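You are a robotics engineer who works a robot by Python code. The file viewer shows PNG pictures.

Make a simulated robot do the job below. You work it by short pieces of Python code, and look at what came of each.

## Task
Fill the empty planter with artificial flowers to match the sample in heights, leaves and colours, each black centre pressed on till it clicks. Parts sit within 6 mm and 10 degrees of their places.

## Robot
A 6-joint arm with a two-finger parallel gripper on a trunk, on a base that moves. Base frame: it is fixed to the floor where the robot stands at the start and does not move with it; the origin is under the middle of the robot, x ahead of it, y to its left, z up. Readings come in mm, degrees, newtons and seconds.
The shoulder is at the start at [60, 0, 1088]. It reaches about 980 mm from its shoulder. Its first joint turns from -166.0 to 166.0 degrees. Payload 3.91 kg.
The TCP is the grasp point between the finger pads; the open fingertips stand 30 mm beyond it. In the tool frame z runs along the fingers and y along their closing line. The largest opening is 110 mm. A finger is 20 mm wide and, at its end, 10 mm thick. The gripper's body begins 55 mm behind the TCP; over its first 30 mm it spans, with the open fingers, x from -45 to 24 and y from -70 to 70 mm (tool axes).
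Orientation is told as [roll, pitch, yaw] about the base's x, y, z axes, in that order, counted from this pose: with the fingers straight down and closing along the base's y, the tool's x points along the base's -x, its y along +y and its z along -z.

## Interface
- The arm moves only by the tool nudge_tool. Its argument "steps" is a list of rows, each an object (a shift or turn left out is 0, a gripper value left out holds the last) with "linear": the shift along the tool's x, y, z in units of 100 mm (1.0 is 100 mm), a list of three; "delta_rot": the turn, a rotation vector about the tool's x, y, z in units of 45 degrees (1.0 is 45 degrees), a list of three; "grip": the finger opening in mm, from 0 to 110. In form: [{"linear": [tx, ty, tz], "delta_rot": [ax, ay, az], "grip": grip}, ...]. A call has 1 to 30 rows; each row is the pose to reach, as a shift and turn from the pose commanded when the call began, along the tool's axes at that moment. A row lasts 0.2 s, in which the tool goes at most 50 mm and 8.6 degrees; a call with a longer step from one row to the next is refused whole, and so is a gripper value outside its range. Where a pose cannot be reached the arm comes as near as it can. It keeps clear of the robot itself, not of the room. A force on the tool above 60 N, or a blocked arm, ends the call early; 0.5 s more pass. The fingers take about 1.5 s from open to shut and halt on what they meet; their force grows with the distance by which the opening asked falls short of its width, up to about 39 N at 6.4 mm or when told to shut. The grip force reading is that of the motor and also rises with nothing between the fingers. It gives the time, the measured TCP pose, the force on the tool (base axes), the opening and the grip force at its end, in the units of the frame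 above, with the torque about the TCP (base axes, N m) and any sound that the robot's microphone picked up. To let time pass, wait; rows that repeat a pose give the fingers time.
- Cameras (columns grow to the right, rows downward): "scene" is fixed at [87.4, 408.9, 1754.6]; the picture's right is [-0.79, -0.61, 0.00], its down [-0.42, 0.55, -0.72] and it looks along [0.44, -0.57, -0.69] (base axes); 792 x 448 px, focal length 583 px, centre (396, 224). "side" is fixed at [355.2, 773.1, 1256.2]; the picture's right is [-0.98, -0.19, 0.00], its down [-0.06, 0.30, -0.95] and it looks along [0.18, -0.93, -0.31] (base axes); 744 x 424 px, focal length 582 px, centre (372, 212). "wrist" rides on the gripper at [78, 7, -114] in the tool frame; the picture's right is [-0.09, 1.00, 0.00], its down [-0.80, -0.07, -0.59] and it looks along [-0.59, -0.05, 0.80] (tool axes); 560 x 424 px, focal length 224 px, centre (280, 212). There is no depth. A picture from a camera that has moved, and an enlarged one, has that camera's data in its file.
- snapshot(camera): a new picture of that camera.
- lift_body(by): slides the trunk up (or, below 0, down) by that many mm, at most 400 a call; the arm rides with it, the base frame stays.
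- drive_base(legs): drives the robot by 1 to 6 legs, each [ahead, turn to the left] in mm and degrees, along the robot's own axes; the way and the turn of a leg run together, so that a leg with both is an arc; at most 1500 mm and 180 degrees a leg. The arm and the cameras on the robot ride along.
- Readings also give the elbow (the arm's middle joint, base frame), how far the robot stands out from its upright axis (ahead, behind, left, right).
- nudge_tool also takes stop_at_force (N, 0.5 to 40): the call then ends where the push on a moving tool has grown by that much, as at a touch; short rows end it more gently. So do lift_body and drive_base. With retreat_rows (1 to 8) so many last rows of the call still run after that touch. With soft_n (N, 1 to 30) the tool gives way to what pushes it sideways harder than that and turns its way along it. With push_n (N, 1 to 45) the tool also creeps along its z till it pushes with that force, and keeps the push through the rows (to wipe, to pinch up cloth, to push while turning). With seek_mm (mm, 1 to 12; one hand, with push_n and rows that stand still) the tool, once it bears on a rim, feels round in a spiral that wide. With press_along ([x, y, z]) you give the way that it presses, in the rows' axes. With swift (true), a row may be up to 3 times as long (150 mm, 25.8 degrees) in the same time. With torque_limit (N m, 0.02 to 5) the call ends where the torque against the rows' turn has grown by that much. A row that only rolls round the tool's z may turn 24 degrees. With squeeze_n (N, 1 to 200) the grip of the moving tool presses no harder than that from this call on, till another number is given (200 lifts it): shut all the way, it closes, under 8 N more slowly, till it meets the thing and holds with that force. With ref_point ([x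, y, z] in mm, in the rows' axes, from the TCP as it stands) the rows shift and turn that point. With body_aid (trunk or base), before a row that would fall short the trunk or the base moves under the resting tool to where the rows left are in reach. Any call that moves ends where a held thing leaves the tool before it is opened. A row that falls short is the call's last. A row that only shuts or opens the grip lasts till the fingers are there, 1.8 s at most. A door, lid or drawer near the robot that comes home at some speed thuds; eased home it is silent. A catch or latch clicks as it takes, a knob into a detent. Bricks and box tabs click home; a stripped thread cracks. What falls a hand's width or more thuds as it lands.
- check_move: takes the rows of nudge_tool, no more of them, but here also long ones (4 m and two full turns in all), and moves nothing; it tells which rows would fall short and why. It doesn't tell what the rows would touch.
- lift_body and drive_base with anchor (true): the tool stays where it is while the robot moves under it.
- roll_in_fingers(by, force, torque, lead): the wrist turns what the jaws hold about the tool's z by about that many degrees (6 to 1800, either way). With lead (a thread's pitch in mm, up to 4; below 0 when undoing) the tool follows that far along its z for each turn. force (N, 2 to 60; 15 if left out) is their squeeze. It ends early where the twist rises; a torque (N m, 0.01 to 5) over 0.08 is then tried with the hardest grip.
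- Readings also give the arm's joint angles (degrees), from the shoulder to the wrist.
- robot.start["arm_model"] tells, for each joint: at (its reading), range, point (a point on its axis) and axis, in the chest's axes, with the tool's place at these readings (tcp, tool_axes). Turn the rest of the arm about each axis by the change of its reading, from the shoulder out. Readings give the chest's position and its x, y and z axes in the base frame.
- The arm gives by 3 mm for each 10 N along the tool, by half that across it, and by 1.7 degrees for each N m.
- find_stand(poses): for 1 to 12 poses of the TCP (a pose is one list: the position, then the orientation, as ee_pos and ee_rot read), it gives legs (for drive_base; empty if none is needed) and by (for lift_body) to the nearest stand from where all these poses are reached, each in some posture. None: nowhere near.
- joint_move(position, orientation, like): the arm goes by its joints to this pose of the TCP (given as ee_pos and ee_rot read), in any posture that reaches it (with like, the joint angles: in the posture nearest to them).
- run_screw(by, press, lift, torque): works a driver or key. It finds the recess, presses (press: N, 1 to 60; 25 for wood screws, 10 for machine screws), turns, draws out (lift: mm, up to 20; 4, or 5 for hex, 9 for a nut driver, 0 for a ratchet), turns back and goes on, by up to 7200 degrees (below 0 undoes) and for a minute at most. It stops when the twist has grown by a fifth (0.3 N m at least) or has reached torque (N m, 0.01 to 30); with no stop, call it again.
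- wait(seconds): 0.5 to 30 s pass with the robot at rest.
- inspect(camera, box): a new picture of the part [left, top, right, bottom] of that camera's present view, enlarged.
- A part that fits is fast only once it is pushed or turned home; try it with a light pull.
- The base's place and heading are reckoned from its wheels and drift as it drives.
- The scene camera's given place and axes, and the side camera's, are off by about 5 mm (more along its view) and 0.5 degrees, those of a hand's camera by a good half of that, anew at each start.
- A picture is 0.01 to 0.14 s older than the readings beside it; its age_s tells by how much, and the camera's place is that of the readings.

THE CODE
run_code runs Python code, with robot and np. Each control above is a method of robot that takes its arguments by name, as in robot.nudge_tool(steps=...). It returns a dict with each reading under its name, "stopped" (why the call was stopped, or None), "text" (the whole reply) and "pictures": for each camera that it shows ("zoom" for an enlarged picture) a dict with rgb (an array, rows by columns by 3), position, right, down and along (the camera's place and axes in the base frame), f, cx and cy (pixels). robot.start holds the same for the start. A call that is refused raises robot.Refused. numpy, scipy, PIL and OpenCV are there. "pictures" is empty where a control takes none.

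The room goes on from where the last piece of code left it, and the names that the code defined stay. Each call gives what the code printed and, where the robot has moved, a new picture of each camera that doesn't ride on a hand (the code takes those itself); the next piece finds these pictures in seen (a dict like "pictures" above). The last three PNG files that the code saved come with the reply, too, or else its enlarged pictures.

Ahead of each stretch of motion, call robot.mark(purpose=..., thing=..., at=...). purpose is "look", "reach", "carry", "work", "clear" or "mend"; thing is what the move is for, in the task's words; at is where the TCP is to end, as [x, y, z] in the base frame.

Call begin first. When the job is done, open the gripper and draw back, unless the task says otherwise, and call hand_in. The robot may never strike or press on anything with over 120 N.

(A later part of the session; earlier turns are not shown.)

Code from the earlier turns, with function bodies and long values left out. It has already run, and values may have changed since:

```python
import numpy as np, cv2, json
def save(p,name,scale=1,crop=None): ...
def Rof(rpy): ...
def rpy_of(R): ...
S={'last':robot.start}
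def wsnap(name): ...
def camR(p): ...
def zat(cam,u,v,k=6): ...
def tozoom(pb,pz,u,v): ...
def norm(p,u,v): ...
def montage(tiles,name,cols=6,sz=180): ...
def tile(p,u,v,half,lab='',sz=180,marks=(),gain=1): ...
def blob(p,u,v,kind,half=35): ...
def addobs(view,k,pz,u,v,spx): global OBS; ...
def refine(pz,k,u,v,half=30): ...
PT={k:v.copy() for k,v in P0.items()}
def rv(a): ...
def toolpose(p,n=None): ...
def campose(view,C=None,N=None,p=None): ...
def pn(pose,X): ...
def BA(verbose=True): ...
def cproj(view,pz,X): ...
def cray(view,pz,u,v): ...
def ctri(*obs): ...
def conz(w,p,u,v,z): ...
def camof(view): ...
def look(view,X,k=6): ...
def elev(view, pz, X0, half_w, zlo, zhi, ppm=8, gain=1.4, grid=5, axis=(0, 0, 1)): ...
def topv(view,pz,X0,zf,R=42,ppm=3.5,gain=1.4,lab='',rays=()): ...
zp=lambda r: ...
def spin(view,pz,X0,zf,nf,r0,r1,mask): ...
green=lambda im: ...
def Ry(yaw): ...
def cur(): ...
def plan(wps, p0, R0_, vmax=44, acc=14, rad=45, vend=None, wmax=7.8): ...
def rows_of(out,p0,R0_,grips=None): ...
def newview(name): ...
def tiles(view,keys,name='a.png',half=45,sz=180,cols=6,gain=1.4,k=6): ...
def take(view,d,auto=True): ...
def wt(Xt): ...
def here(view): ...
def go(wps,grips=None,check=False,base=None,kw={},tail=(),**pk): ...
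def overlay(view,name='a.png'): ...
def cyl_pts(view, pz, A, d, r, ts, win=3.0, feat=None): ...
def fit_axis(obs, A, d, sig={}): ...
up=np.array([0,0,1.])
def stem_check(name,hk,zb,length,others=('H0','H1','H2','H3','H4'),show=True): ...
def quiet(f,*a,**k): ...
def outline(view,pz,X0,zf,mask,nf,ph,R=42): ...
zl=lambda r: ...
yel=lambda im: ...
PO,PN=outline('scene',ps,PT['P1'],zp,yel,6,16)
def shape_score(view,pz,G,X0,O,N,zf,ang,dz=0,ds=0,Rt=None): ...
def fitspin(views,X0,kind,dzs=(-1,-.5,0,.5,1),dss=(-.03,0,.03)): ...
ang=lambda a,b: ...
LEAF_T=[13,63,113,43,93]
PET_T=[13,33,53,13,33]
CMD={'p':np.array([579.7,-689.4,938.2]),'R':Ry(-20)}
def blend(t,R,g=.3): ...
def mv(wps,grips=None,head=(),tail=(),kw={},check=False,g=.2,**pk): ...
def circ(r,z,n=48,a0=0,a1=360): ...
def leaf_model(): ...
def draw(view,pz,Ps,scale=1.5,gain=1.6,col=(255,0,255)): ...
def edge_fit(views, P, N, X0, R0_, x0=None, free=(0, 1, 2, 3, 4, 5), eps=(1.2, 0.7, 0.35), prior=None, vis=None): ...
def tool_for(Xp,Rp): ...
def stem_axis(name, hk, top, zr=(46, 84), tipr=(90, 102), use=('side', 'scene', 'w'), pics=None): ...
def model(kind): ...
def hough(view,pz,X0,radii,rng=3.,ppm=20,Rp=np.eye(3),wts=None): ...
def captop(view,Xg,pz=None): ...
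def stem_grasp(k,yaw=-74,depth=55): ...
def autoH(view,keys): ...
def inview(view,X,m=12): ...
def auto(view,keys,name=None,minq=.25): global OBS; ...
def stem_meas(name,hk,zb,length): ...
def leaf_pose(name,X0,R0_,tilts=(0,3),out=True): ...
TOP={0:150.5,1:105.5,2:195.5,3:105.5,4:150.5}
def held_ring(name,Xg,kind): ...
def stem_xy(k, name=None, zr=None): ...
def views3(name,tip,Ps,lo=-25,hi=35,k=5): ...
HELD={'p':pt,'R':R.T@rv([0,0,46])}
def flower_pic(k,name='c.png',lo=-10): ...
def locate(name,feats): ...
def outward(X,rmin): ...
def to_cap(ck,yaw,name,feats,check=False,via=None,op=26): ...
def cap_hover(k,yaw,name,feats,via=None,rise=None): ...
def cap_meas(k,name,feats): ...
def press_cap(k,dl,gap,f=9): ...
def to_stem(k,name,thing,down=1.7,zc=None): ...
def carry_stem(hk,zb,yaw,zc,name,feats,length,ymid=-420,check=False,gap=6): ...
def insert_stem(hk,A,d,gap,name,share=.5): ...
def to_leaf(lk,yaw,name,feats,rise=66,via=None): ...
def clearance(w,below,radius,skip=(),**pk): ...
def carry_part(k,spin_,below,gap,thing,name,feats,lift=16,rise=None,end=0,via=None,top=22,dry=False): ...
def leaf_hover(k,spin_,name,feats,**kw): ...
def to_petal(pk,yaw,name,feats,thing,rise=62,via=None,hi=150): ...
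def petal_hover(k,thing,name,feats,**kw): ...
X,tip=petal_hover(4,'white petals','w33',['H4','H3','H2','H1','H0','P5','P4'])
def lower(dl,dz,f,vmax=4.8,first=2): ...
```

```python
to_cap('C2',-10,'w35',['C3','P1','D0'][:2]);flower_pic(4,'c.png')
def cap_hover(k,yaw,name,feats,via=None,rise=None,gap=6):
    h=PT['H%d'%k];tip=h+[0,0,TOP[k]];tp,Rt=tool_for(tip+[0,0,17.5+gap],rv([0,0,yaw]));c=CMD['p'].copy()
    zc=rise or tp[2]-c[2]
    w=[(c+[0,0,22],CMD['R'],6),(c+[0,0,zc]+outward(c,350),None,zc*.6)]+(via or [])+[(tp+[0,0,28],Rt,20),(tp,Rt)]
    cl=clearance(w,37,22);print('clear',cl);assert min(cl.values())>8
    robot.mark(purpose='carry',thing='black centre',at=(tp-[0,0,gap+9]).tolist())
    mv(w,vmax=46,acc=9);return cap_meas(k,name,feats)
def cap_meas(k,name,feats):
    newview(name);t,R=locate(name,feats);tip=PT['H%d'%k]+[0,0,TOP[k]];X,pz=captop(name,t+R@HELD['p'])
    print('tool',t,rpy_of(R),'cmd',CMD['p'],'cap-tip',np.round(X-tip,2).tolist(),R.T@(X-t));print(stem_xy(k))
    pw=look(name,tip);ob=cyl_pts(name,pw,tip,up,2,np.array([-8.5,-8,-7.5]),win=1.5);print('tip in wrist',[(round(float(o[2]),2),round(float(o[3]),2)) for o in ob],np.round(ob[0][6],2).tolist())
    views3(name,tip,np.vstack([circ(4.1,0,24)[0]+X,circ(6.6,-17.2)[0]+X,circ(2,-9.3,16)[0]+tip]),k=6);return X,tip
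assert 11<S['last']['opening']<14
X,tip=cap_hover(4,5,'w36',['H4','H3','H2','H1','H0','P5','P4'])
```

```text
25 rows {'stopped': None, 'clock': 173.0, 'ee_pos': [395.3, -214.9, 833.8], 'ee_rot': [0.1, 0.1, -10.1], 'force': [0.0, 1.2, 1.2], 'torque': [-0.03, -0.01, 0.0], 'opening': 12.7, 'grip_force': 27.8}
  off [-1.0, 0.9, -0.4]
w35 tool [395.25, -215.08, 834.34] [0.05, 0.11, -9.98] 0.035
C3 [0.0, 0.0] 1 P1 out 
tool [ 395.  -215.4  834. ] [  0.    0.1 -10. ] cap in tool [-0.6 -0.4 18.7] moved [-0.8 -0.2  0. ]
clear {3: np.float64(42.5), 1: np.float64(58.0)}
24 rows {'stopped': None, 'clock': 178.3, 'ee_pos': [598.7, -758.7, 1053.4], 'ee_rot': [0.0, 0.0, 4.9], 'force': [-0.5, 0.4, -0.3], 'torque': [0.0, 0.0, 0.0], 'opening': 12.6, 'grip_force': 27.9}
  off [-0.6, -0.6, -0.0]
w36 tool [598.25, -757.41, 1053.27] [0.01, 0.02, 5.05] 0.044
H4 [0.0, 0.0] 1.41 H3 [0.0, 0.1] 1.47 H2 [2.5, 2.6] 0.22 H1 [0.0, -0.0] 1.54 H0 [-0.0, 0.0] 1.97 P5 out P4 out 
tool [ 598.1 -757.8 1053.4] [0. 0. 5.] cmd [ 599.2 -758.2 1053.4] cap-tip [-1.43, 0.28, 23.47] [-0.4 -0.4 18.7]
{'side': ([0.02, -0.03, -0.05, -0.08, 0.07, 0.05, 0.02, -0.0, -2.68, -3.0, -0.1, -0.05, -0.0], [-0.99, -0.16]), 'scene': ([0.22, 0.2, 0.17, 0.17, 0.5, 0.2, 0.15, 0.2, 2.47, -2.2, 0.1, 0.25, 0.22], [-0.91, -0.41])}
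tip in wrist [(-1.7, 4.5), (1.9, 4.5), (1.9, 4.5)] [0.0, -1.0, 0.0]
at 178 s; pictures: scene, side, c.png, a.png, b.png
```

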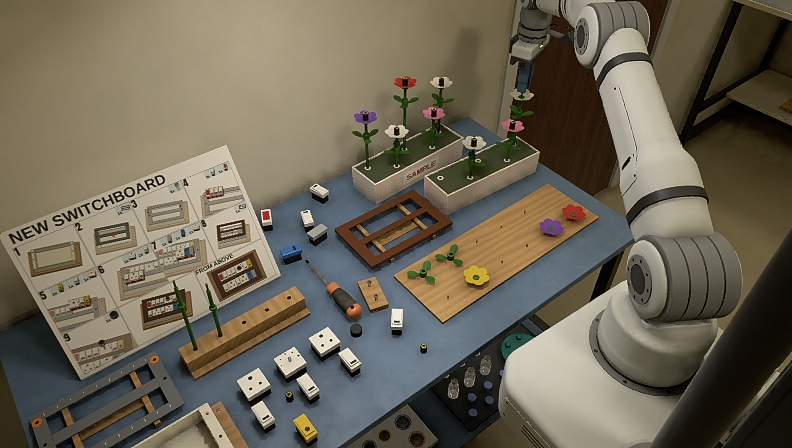

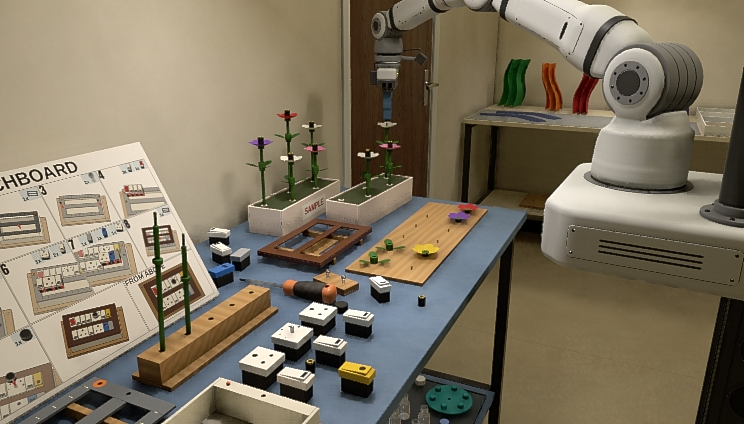

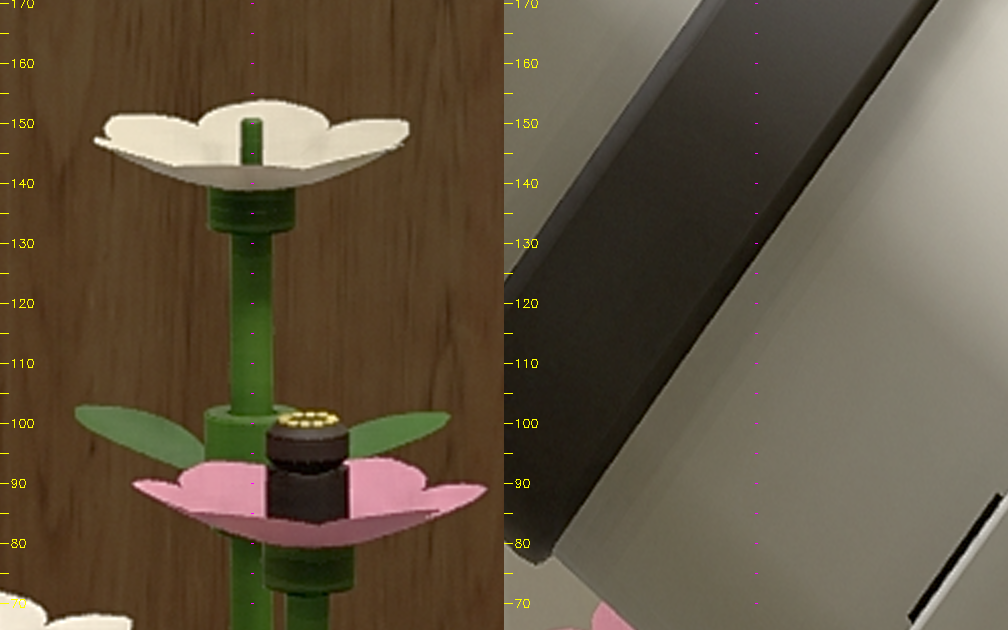

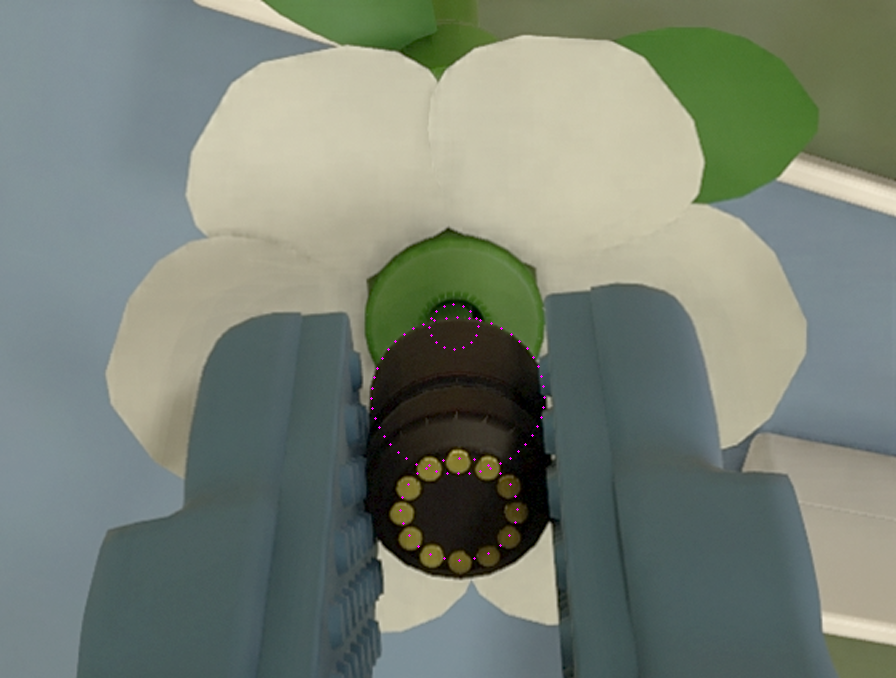

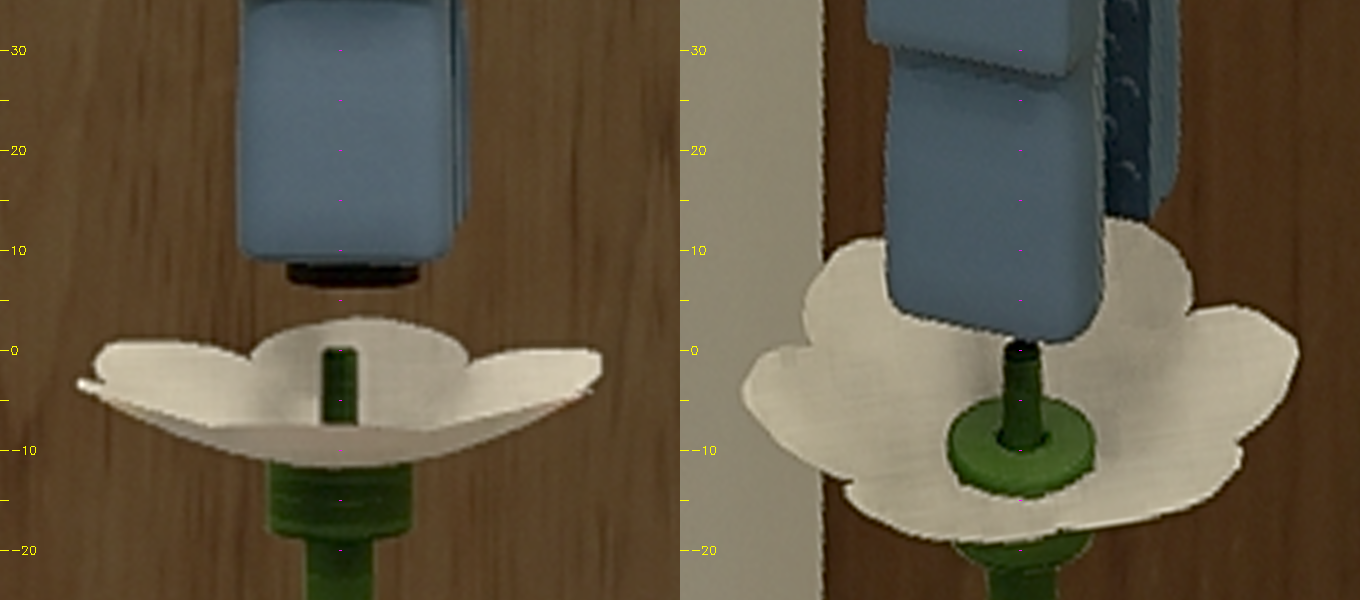

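```python
print(press_cap(4,[1.15,-.3],6.9))
```

```text
10 rows {'stopped': None, 'clock': 180.6, 'ee_pos': [600.5, -760.8, 1037.6], 'ee_rot': [-0.1, 0.0, 4.9], 'force': [0.6, -0.2, 6.3], 'torque': [0.01, 0.04, 0.03], 'opening': 12.6, 'grip_force': 28.4}
  + heard snap
  off [0.2, -2.3, 3.3]
4 rows {'stopped': None, 'clock': 181.7, 'ee_pos': [600.2, -759.4, 1039.4], 'ee_rot': [0.0, 0.1, 4.9], 'force': [0.1, 0.0, -1.3], 'torque': [0.01, 0.0, 0.06], 'opening': 12.6, 'grip_force': 28.2}
  off [-0.1, -0.9, -0.2]
True
at 182 s; pictures: scene, side, b.png
```

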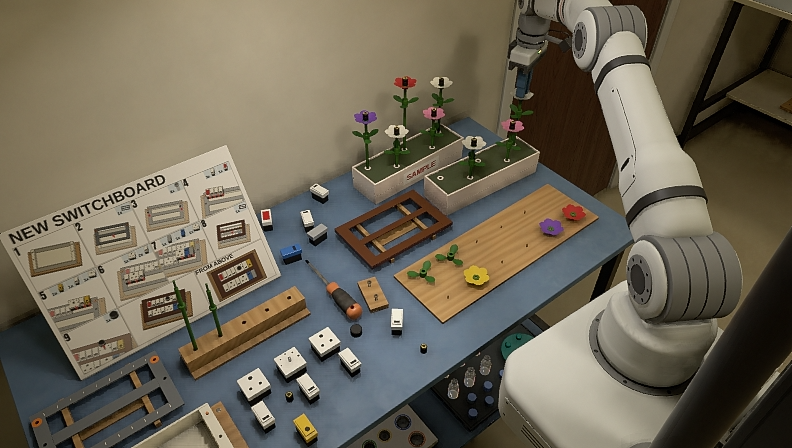

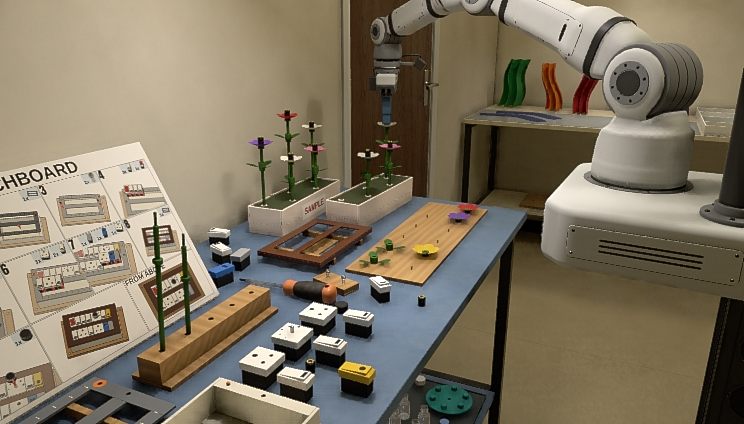

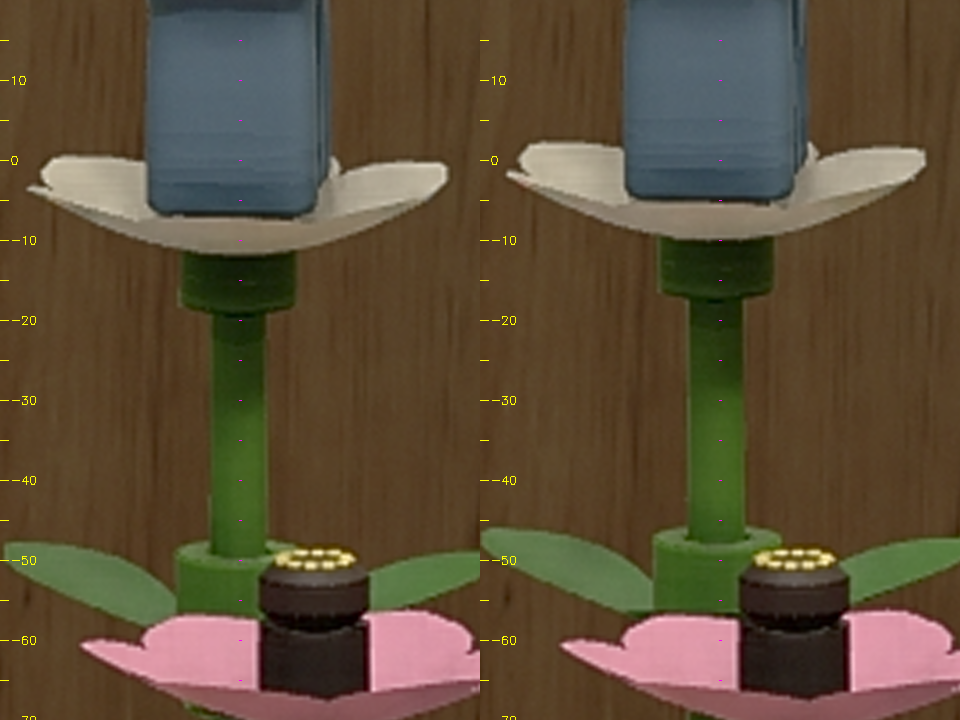

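```python
DONE=[3,1,4];THING='medium stem';to_stem(1,'w37',THING,down=1.8,zc=55);flower_pic(4)
```

```text
3 rows {'stopped': None, 'clock': 182.5, 'ee_pos': [600.7, -758.6, 1038.3], 'ee_rot': [0.0, 0.1, 4.9], 'force': [0.1, 1.1, 1.3], 'torque': [0.03, 0.0, -0.03], 'opening': 17.6, 'grip_force': 0.1}
  off [0.4, -0.1, 0.5]
29 rows {'stopped': None, 'clock': 189.6, 'ee_pos': [744.8, 90.6, 963.8], 'ee_rot': [1.9, 1.2, -74.0], 'force': [-0.6, -0.6, 0.1], 'torque': [0.0, -0.03, 0.0], 'opening': 6.1, 'grip_force': 27.9}
  off [-0.5, -0.5, 0.0]
w37 tool [744.2, 91.81, 963.01] [1.9, 1.22, -73.87] 0.043
at 190 s; pictures: scene, side, a.png, b.png, c.png
```

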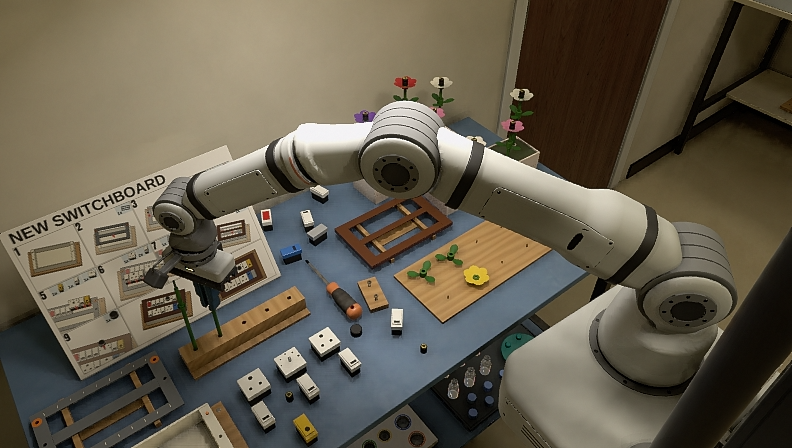

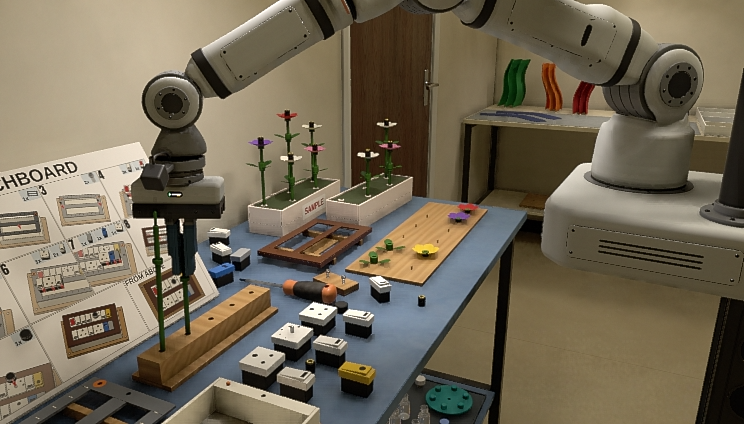

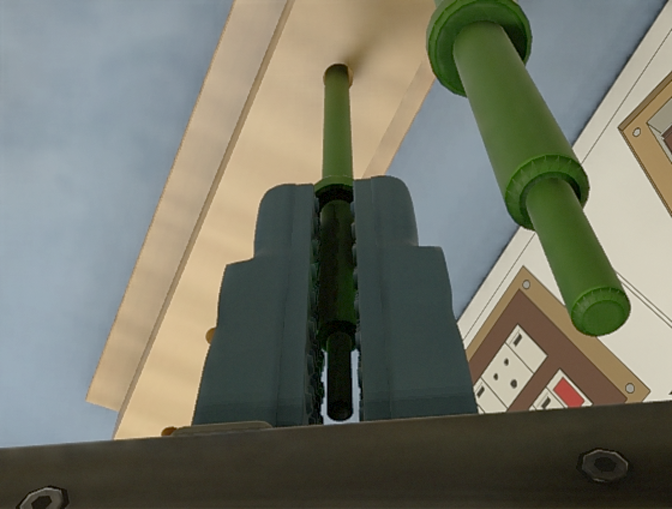

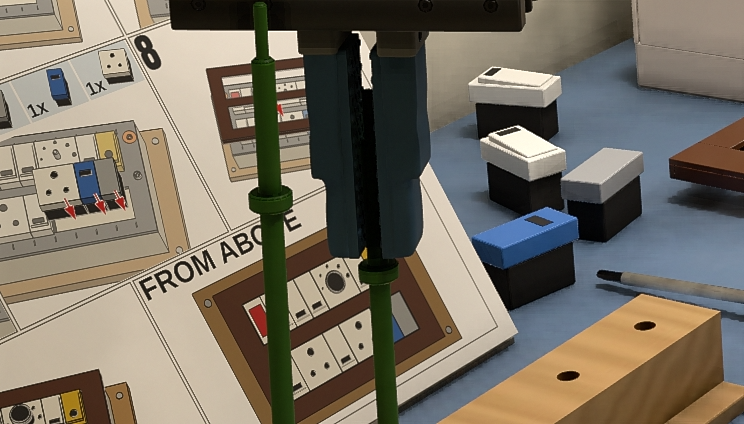

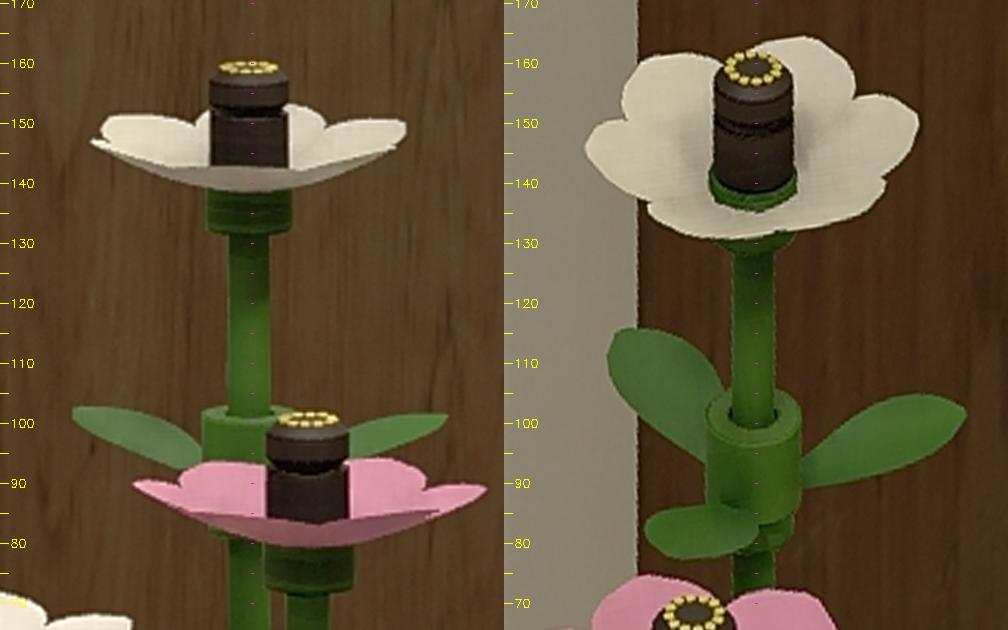

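```python
A,d=carry_stem('H0',157,-20,1082,'w38',['H0','H1','H2','H3','L0','L1'],105,ymid=-220)
```

```text
22 rows {'stopped': None, 'clock': 194.4, 'ee_pos': [672.8, -531.1, 1024.2], 'ee_rot': [0.0, 0.1, -19.9], 'force': [-0.7, -0.1, 0.5], 'torque': [-0.03, 0.02, 0.02], 'opening': 6.1, 'grip_force': 29.2}
  off [1.1, -1.5, 0.6]
w38 tool [672.67, -530.27, 1024.75] [0.02, 0.03, -19.81] 0.036
H0 [0.1, -0.0] 1.56 H1 [-0.0, 0.0] 1.09 H2 [-1.6, 2.4] 0.23 H3 [0.0, -0.0] 1.53 L0 out L1 out 
scene [0.06, 0.04, 0.11, 0.01, 0.13, 0.03, 0.16, -0.02, 0.11, -0.02] w 7.02
side [-0.06, -0.09, 0.01, -0.03, -0.11, -0.05, 0.05, 0.03, -0.05, -0.04] w 7.0
w38 [-0.07, 0.02, -0.06, -0.09, 0.06, 0.03, -0.03, -0.01, -0.01, -0.04] w 7.1
bottom [674.03, -530.99, 867.42] lean [-0.4, 0.14, 57.3] in tool [ -2.   -0.4 157. ] [  0.5   0.  -57.3] hole-bottom [-2.31, 1.36, -6.72] tool [ 672.4 -530.1 1024.4] [  0.1   0.1 -19.8] cmd [ 671.9 -529.9 1023.7]
at 194 s; pictures: scene, side, a.png, b.png
```

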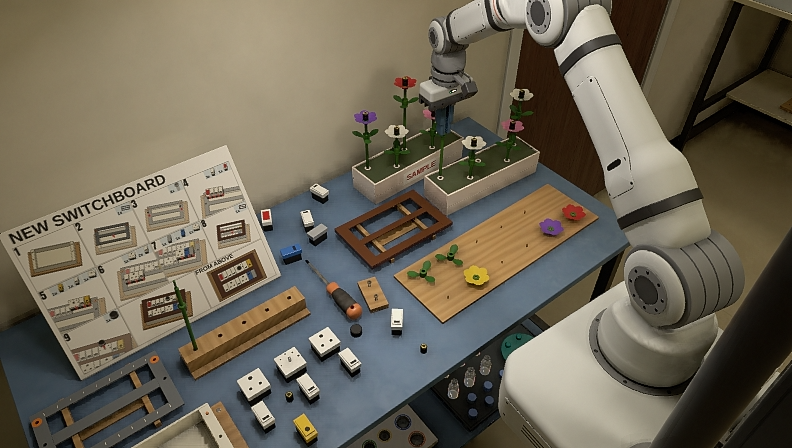

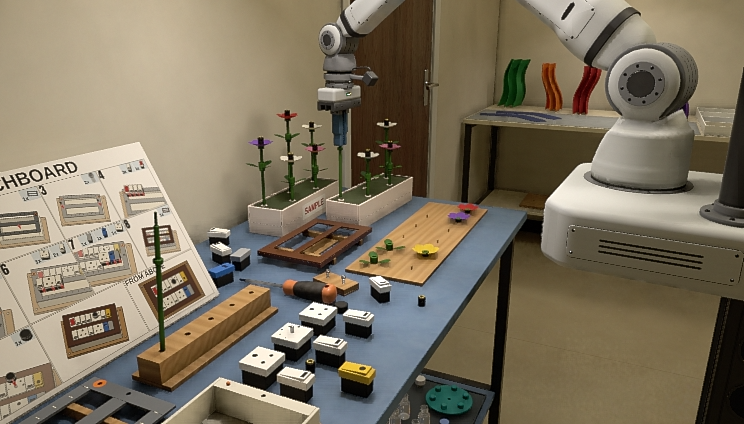

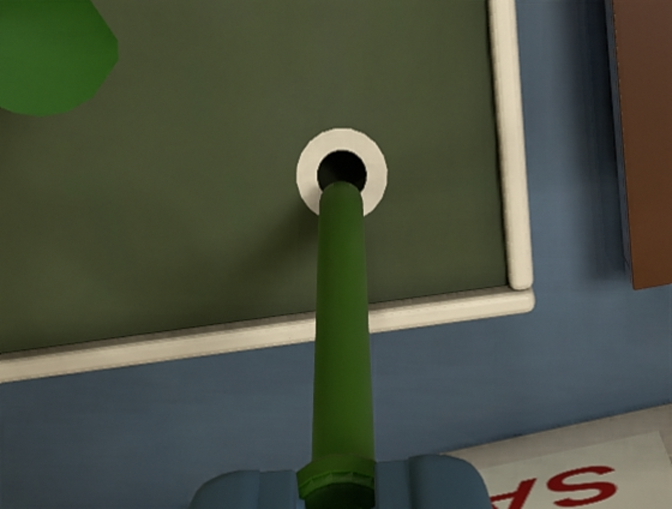

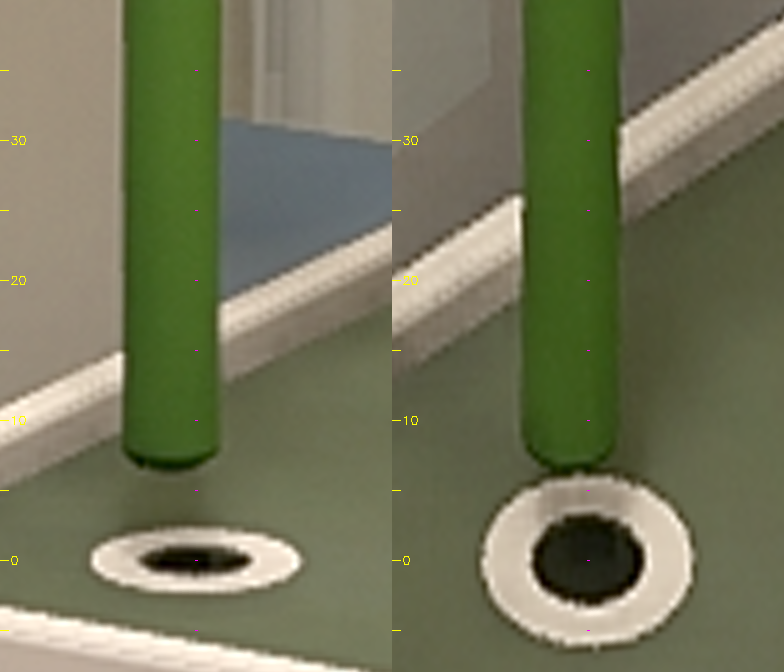

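```python
r=insert_stem('H0',A,d,6.6,'w38')
```

```text
shift [-1.2  1.   0. ]
14 rows {'stopped': "stopped in row 14: the force on the tool changed by as much as was asked; the commanded pose now lies on the row's line, as far along as the tool got", 'clock': 198.0, 'ee_pos': [670.6, -528.7, 984.2], 'ee_rot': [0.0, 0.1, -19.9], 'force': [0.0, 0.1, 1.0], 'torque': [-0.02, -0.03, -0.01], 'opening': 6.1, 'grip_force': 28.6}
  + stopped in row 14 the force on the tool changed by as much as was asked; the commanded pose now lies on the row's line, as far along as the tool got
at 198 s; pictures: scene, side, a.png
```

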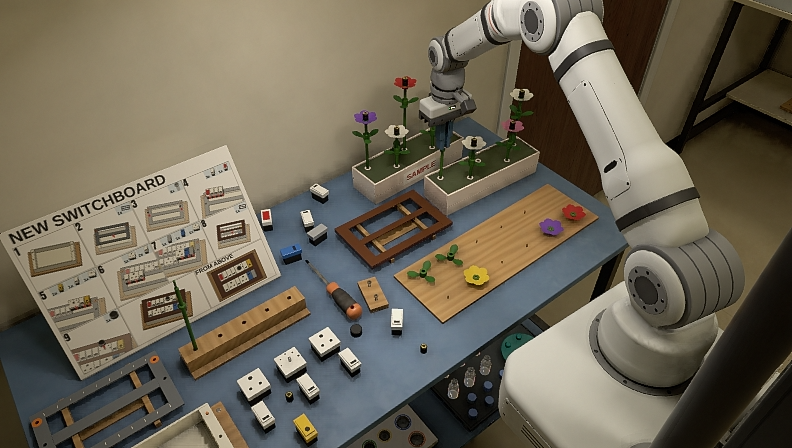

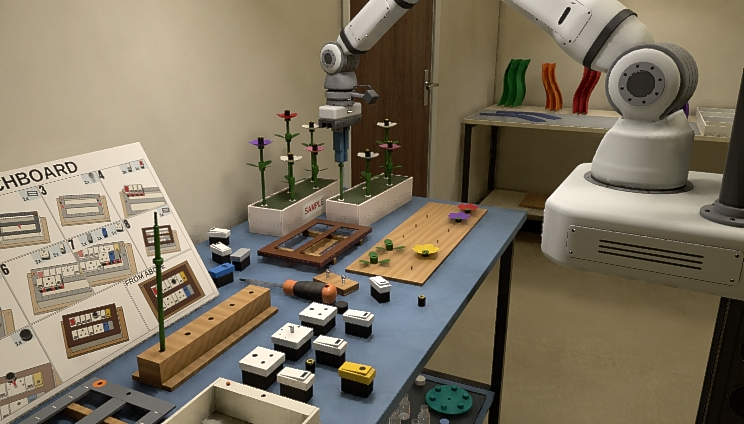

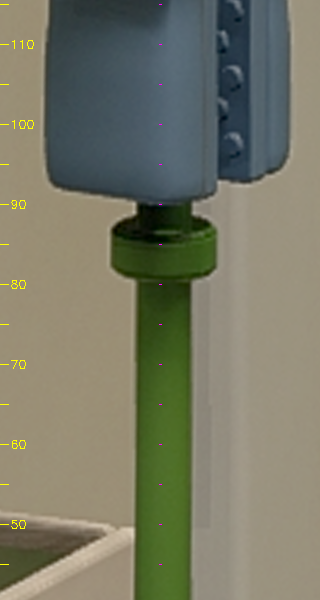

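```python
blend(*cur(),.5)
Rm=to_leaf('L0',-14,'w39',['L1','P1','C3','D0'][:3])
```

```text
21 rows {'stopped': None, 'clock': 203.9, 'ee_pos': [547.6, -288.7, 848.7], 'ee_rot': [-0.3, 0.1, -14.2], 'force': [-0.3, -0.2, 1.6], 'torque': [0.02, 0.01, 0.03], 'opening': 14.6, 'grip_force': 14.0}
  off [-0.9, 0.4, 1.8]
w39 tool [546.8, -289.29, 850.32] [-0.31, 0.16, -14.01] 0.018
L1 [0.0, -0.1] 1.58 P1 [0.0, 0.0] 1.83 C3 out 
leaf [ 547.6 -288.9  821.5] [-0.9  0.2  1.4 -2.2 -1.2 -0.2] 1.07 axis [-1.2  2.2 57.2] in tool [-0.1 -0.4 27.8] [  1.8   1.6 -57.2]
tool [ 547.7 -288.5  849.3] [ -0.2   0.1 -14. ] hub in tool [-0.9 -0.3 29.2] 1.4586075198517139 cmd [ 548.3 -289.   847.3]
at 204 s; pictures: scene, side, a.png, b.png, c.png
```

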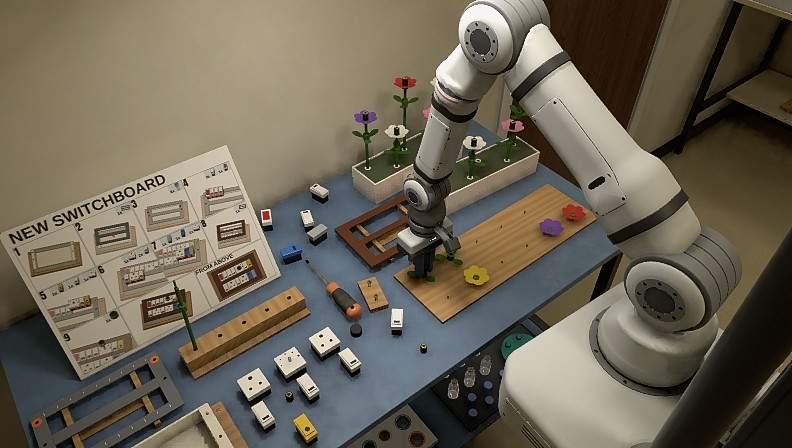

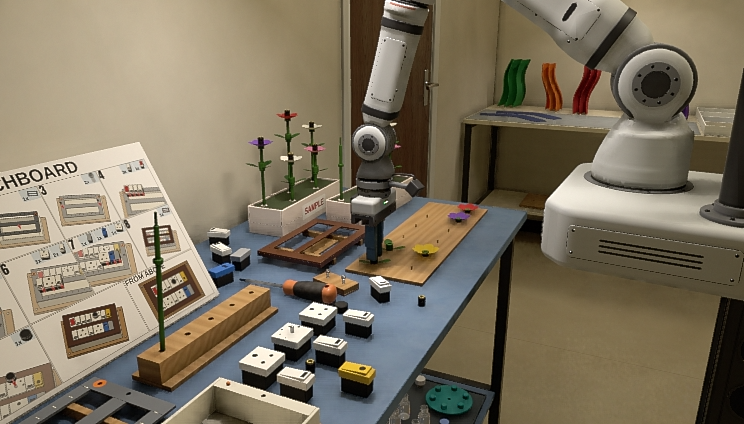

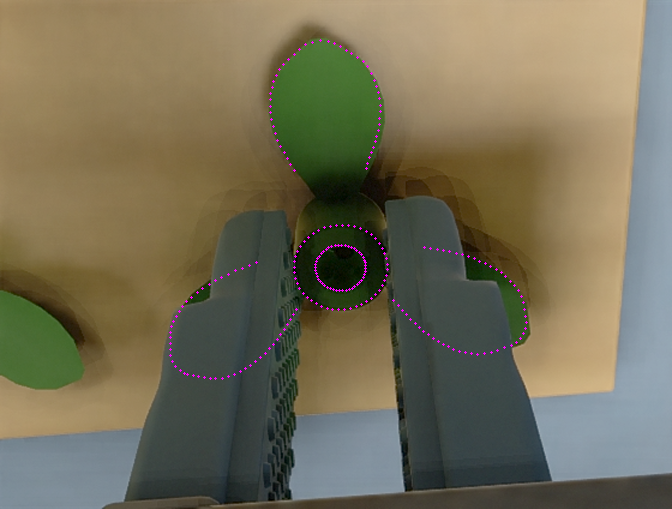

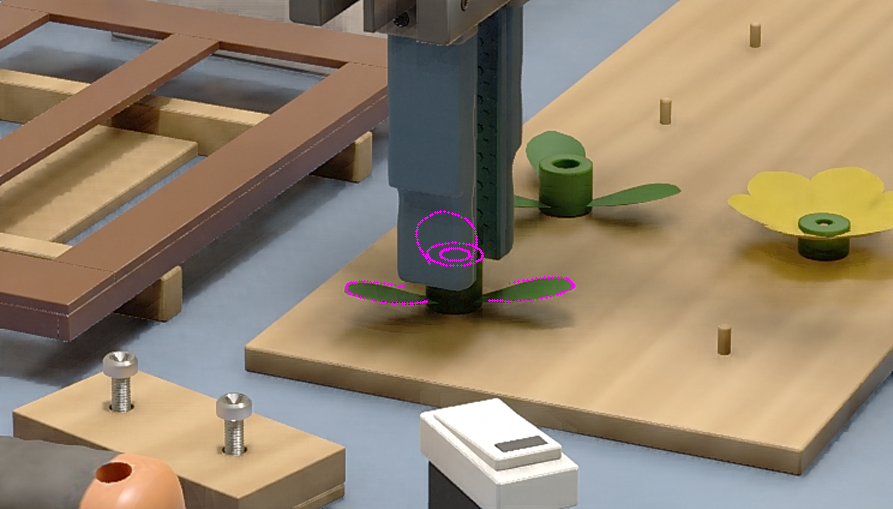

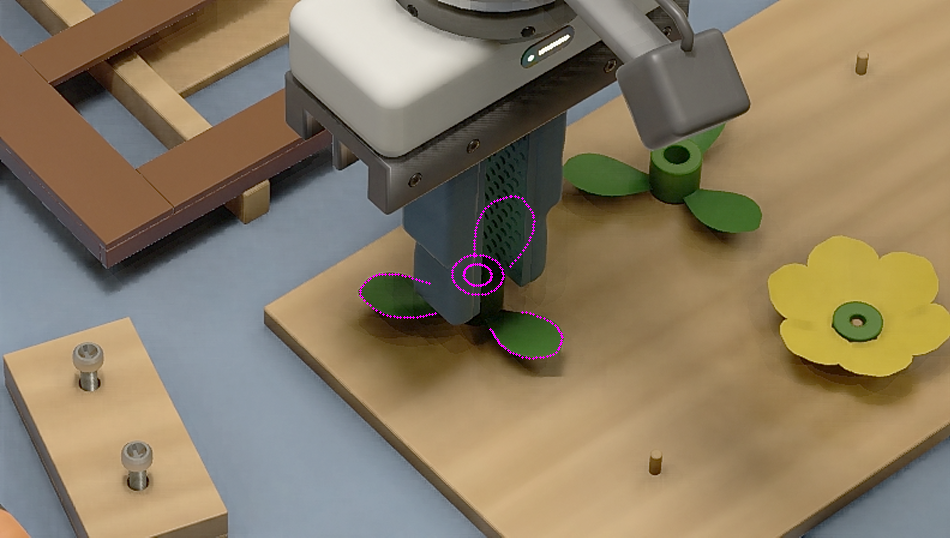

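```python
L=PT['L0'];si=look('side',L);t,R=here('w39');im,e=elev('side',si,L,30,-20,15,ppm=18);save(im,'a.png')
Ps=np.array([t+R@np.array([x,y,z]) for z in(30,) for x in(10,) for y in np.arange(-17,17.1,1) if abs(y)>7]+[L+c for c in circ(7.8,0)[0]]+[L+c for c in circ(7.8,-14)[0]])
cr=draw('side',si,Ps,scale=4,gain=2);u,v=cproj('side',si,L)*4;save(cr[int(v)-250:int(v)+300,int(u)-400:int(u)+400],'b.png')
sc=look('scene',L);cr=draw('scene',sc,Ps,scale=4,gain=2);u,v=cproj('scene',sc,L)*4;save(cr[int(v)-250:int(v)+300,int(u)-400:int(u)+400],'c.png')
```

```text
at 204 s; pictures: a.png, b.png, c.png
```

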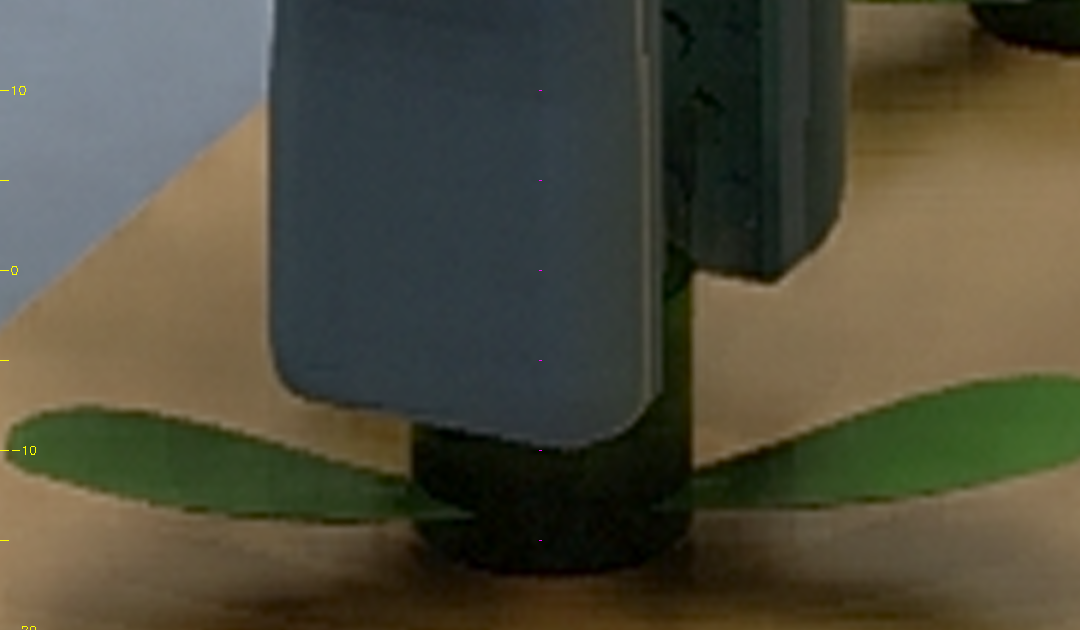

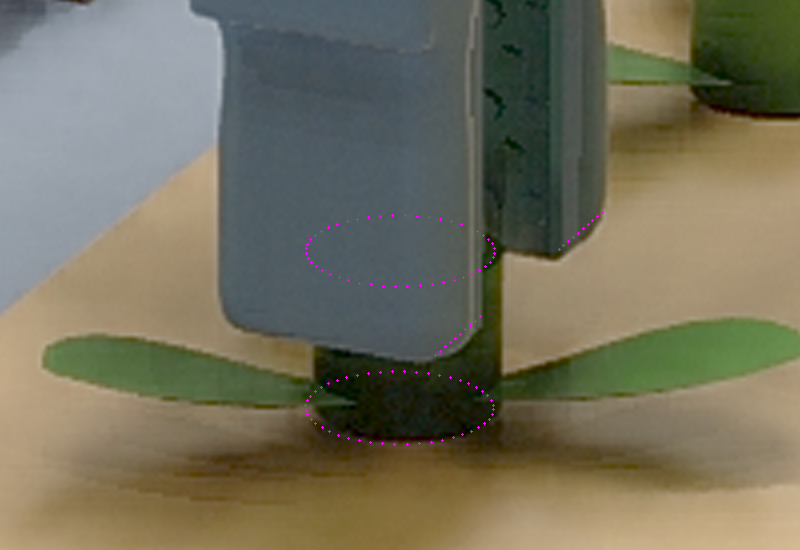

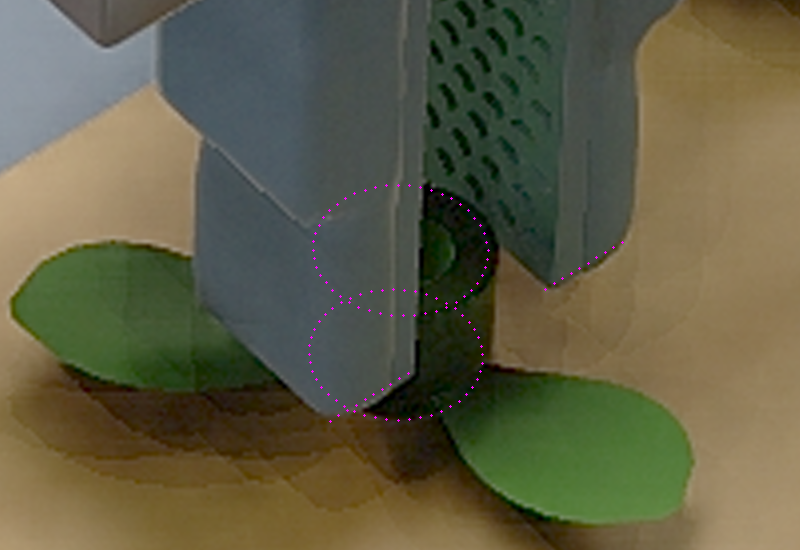

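```python
robot.mark(purpose='mend',thing='leaves',at=(L+[0,0,27]).tolist())
blend(t,R,.7);c=CMD['p'].copy()
mv([(np.r_[c[:2],L[2]+26.6],CMD['R'])],head=[18.5],vmax=3,acc=3,tail=[0],g=0)
newview('w40');t,R=locate('w40',['L1','P1']);L=PT['L0'];X,Rm=leaf_pose('w40',L,rv([0,0,46]));X,pt,s=held_ring('w40',L,'L');print('tool',t,rpy_of(R),'hub in tool',pt,s,'cmd',CMD['p'])
HELD['p']=pt;HELD['R']=R.T@rv([0,0,46]);si=look('side',L);save(elev('side',si,L,40,-20,15,ppm=12)[0],'c.png')
```

```text
4 rows {'stopped': None, 'clock': 205.1, 'ee_pos': [548.2, -287.9, 847.2], 'ee_rot': [-0.2, 0.2, -14.2], 'force': [0.5, 0.5, 0.6], 'torque': [0.01, -0.01, -0.03], 'opening': 14.7, 'grip_force': 13.8}
  off [0.3, 0.7, 0.4]
w40 tool [548.08, -286.83, 847.12] [-0.29, 0.16, -14.06] 0.016
L1 [0.0, 0.0] 1.61 P1 [0.0, 0.0] 1.83 
leaf [ 548.4 -287.9  821.5] [-0.1  1.2  1.3 -1.9 -1.1 -0.8] 1.06 axis [-1.1  1.9 57.3] in tool [-0.5 -0.4 25.3] [  1.7   1.3 -57.3]
tool [ 548.1 -287.3  846.7] [ -0.3   0.1 -14.1] hub in tool [-1.2 -0.4 26.6] 1.4117911625483535 cmd [ 547.9 -288.6  846.8]
at 205 s; pictures: scene, side, a.png, b.png, c.png
```

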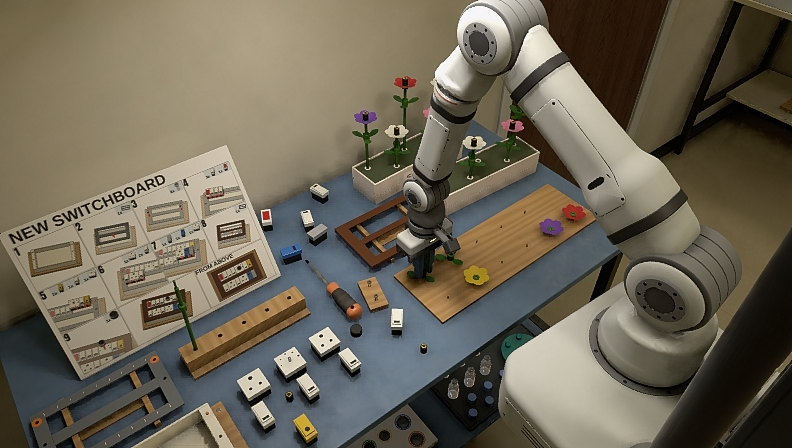

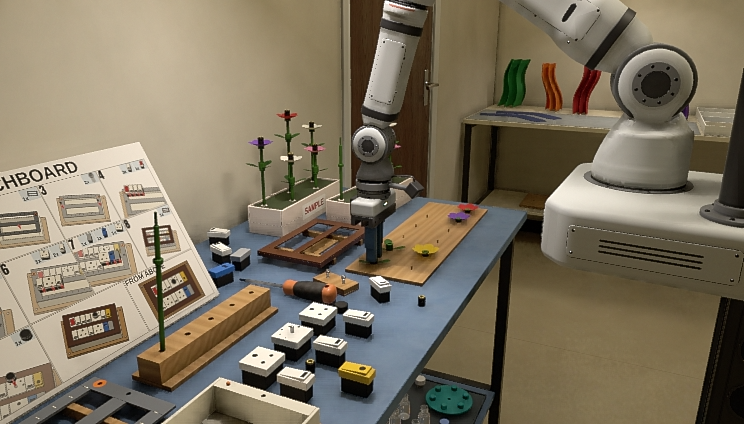

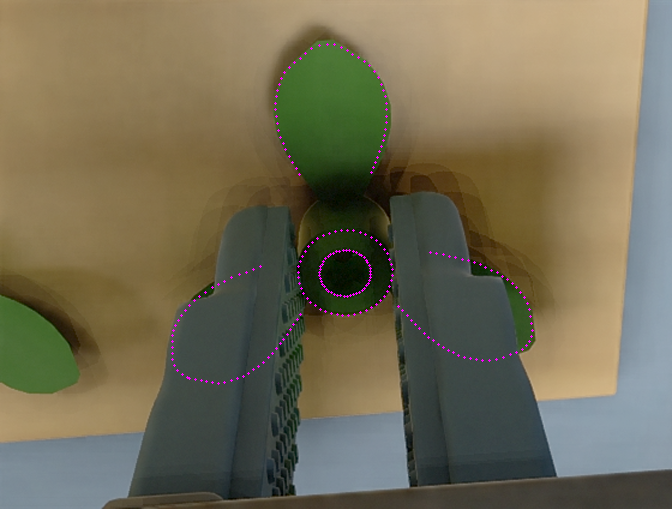

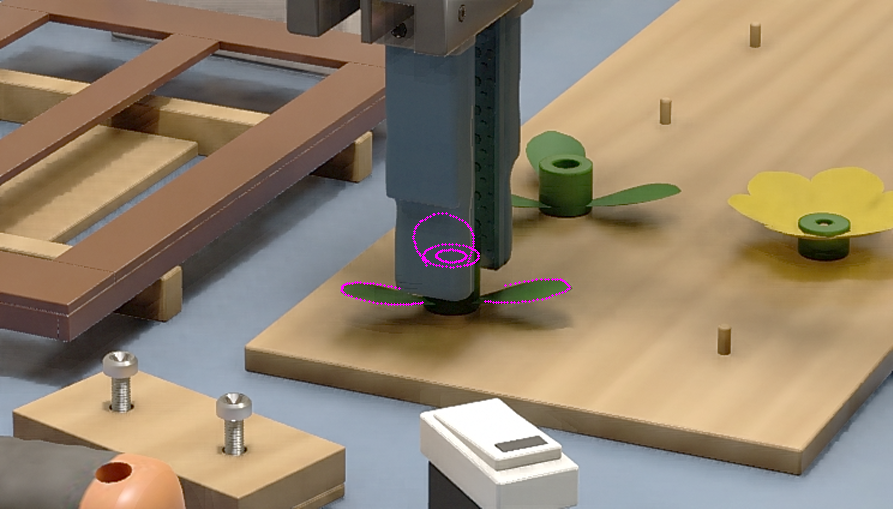

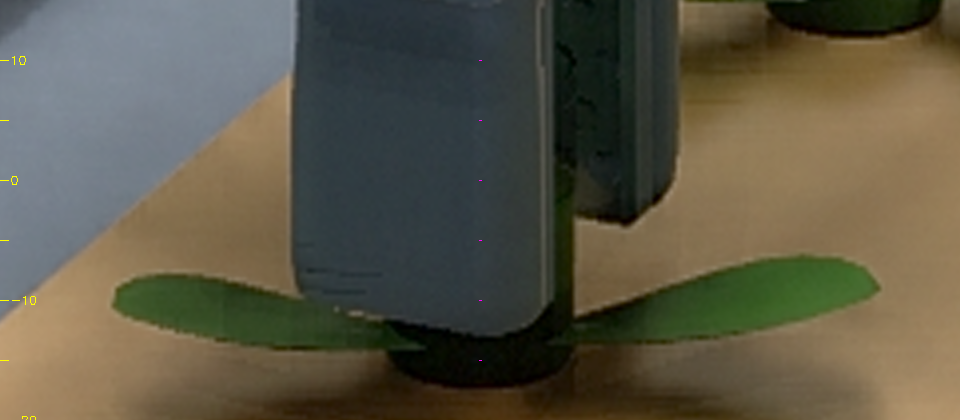

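```python
X,tip=leaf_hover(0,LEAF_T[0],'w41',['H0','H1','H2','H3','L1','P1'])
```

```text
to [ 671.4 -528.4 1056.7] [ -0.3   0.1 -47.1]
clear {3: np.float64(112.1), 1: np.float64(39.6), 4: np.float64(126.8)}
16 rows {'stopped': None, 'clock': 208.7, 'ee_pos': [671.7, -529.4, 1055.6], 'ee_rot': [-0.2, 0.4, -46.9], 'force': [0.3, 0.4, -1.1], 'torque': [0.0, 0.01, -0.01], 'opening': 14.6, 'grip_force': 13.2}
  off [0.3, -1.0, -1.1]
w41 tool [670.94, -529.32, 1053.8] [-0.17, 0.45, -46.81] 0.014
H0 [-0.1, -0.0] 1.52 H1 [-0.2, 0.1] 0.85 H2 [-0.3, -3.0] 0.23 H3 [0.0, 0.1] 1.53 L1 out P1 out 
tool [ 671.2 -529.2 1054.7] [ -0.3   0.4 -46.8] cmd [ 671.4 -528.6 1056.5] tip [ 671.7 -529.6 1011.2]
hub-tip [-0.21, -0.69, 16.94] [-1.1 -0.4 26.6] 1.448138145515821
{'side': ([-0.03, -0.0, 0.05, 0.1, 0.02, 0.1, 0.1, 0.1, -0.08, -0.03, -0.03, -0.0, -0.0], [-0.97, -0.24]), 'scene': ([0.02, -0.1, -0.15, -0.03, -0.18, 0.02, -0.15, -0.18, -0.05, -0.1, 0.15, -1.3, -2.5], [-0.85, -0.53])}
at 209 s; pictures: scene, side, a.png, b.png
```

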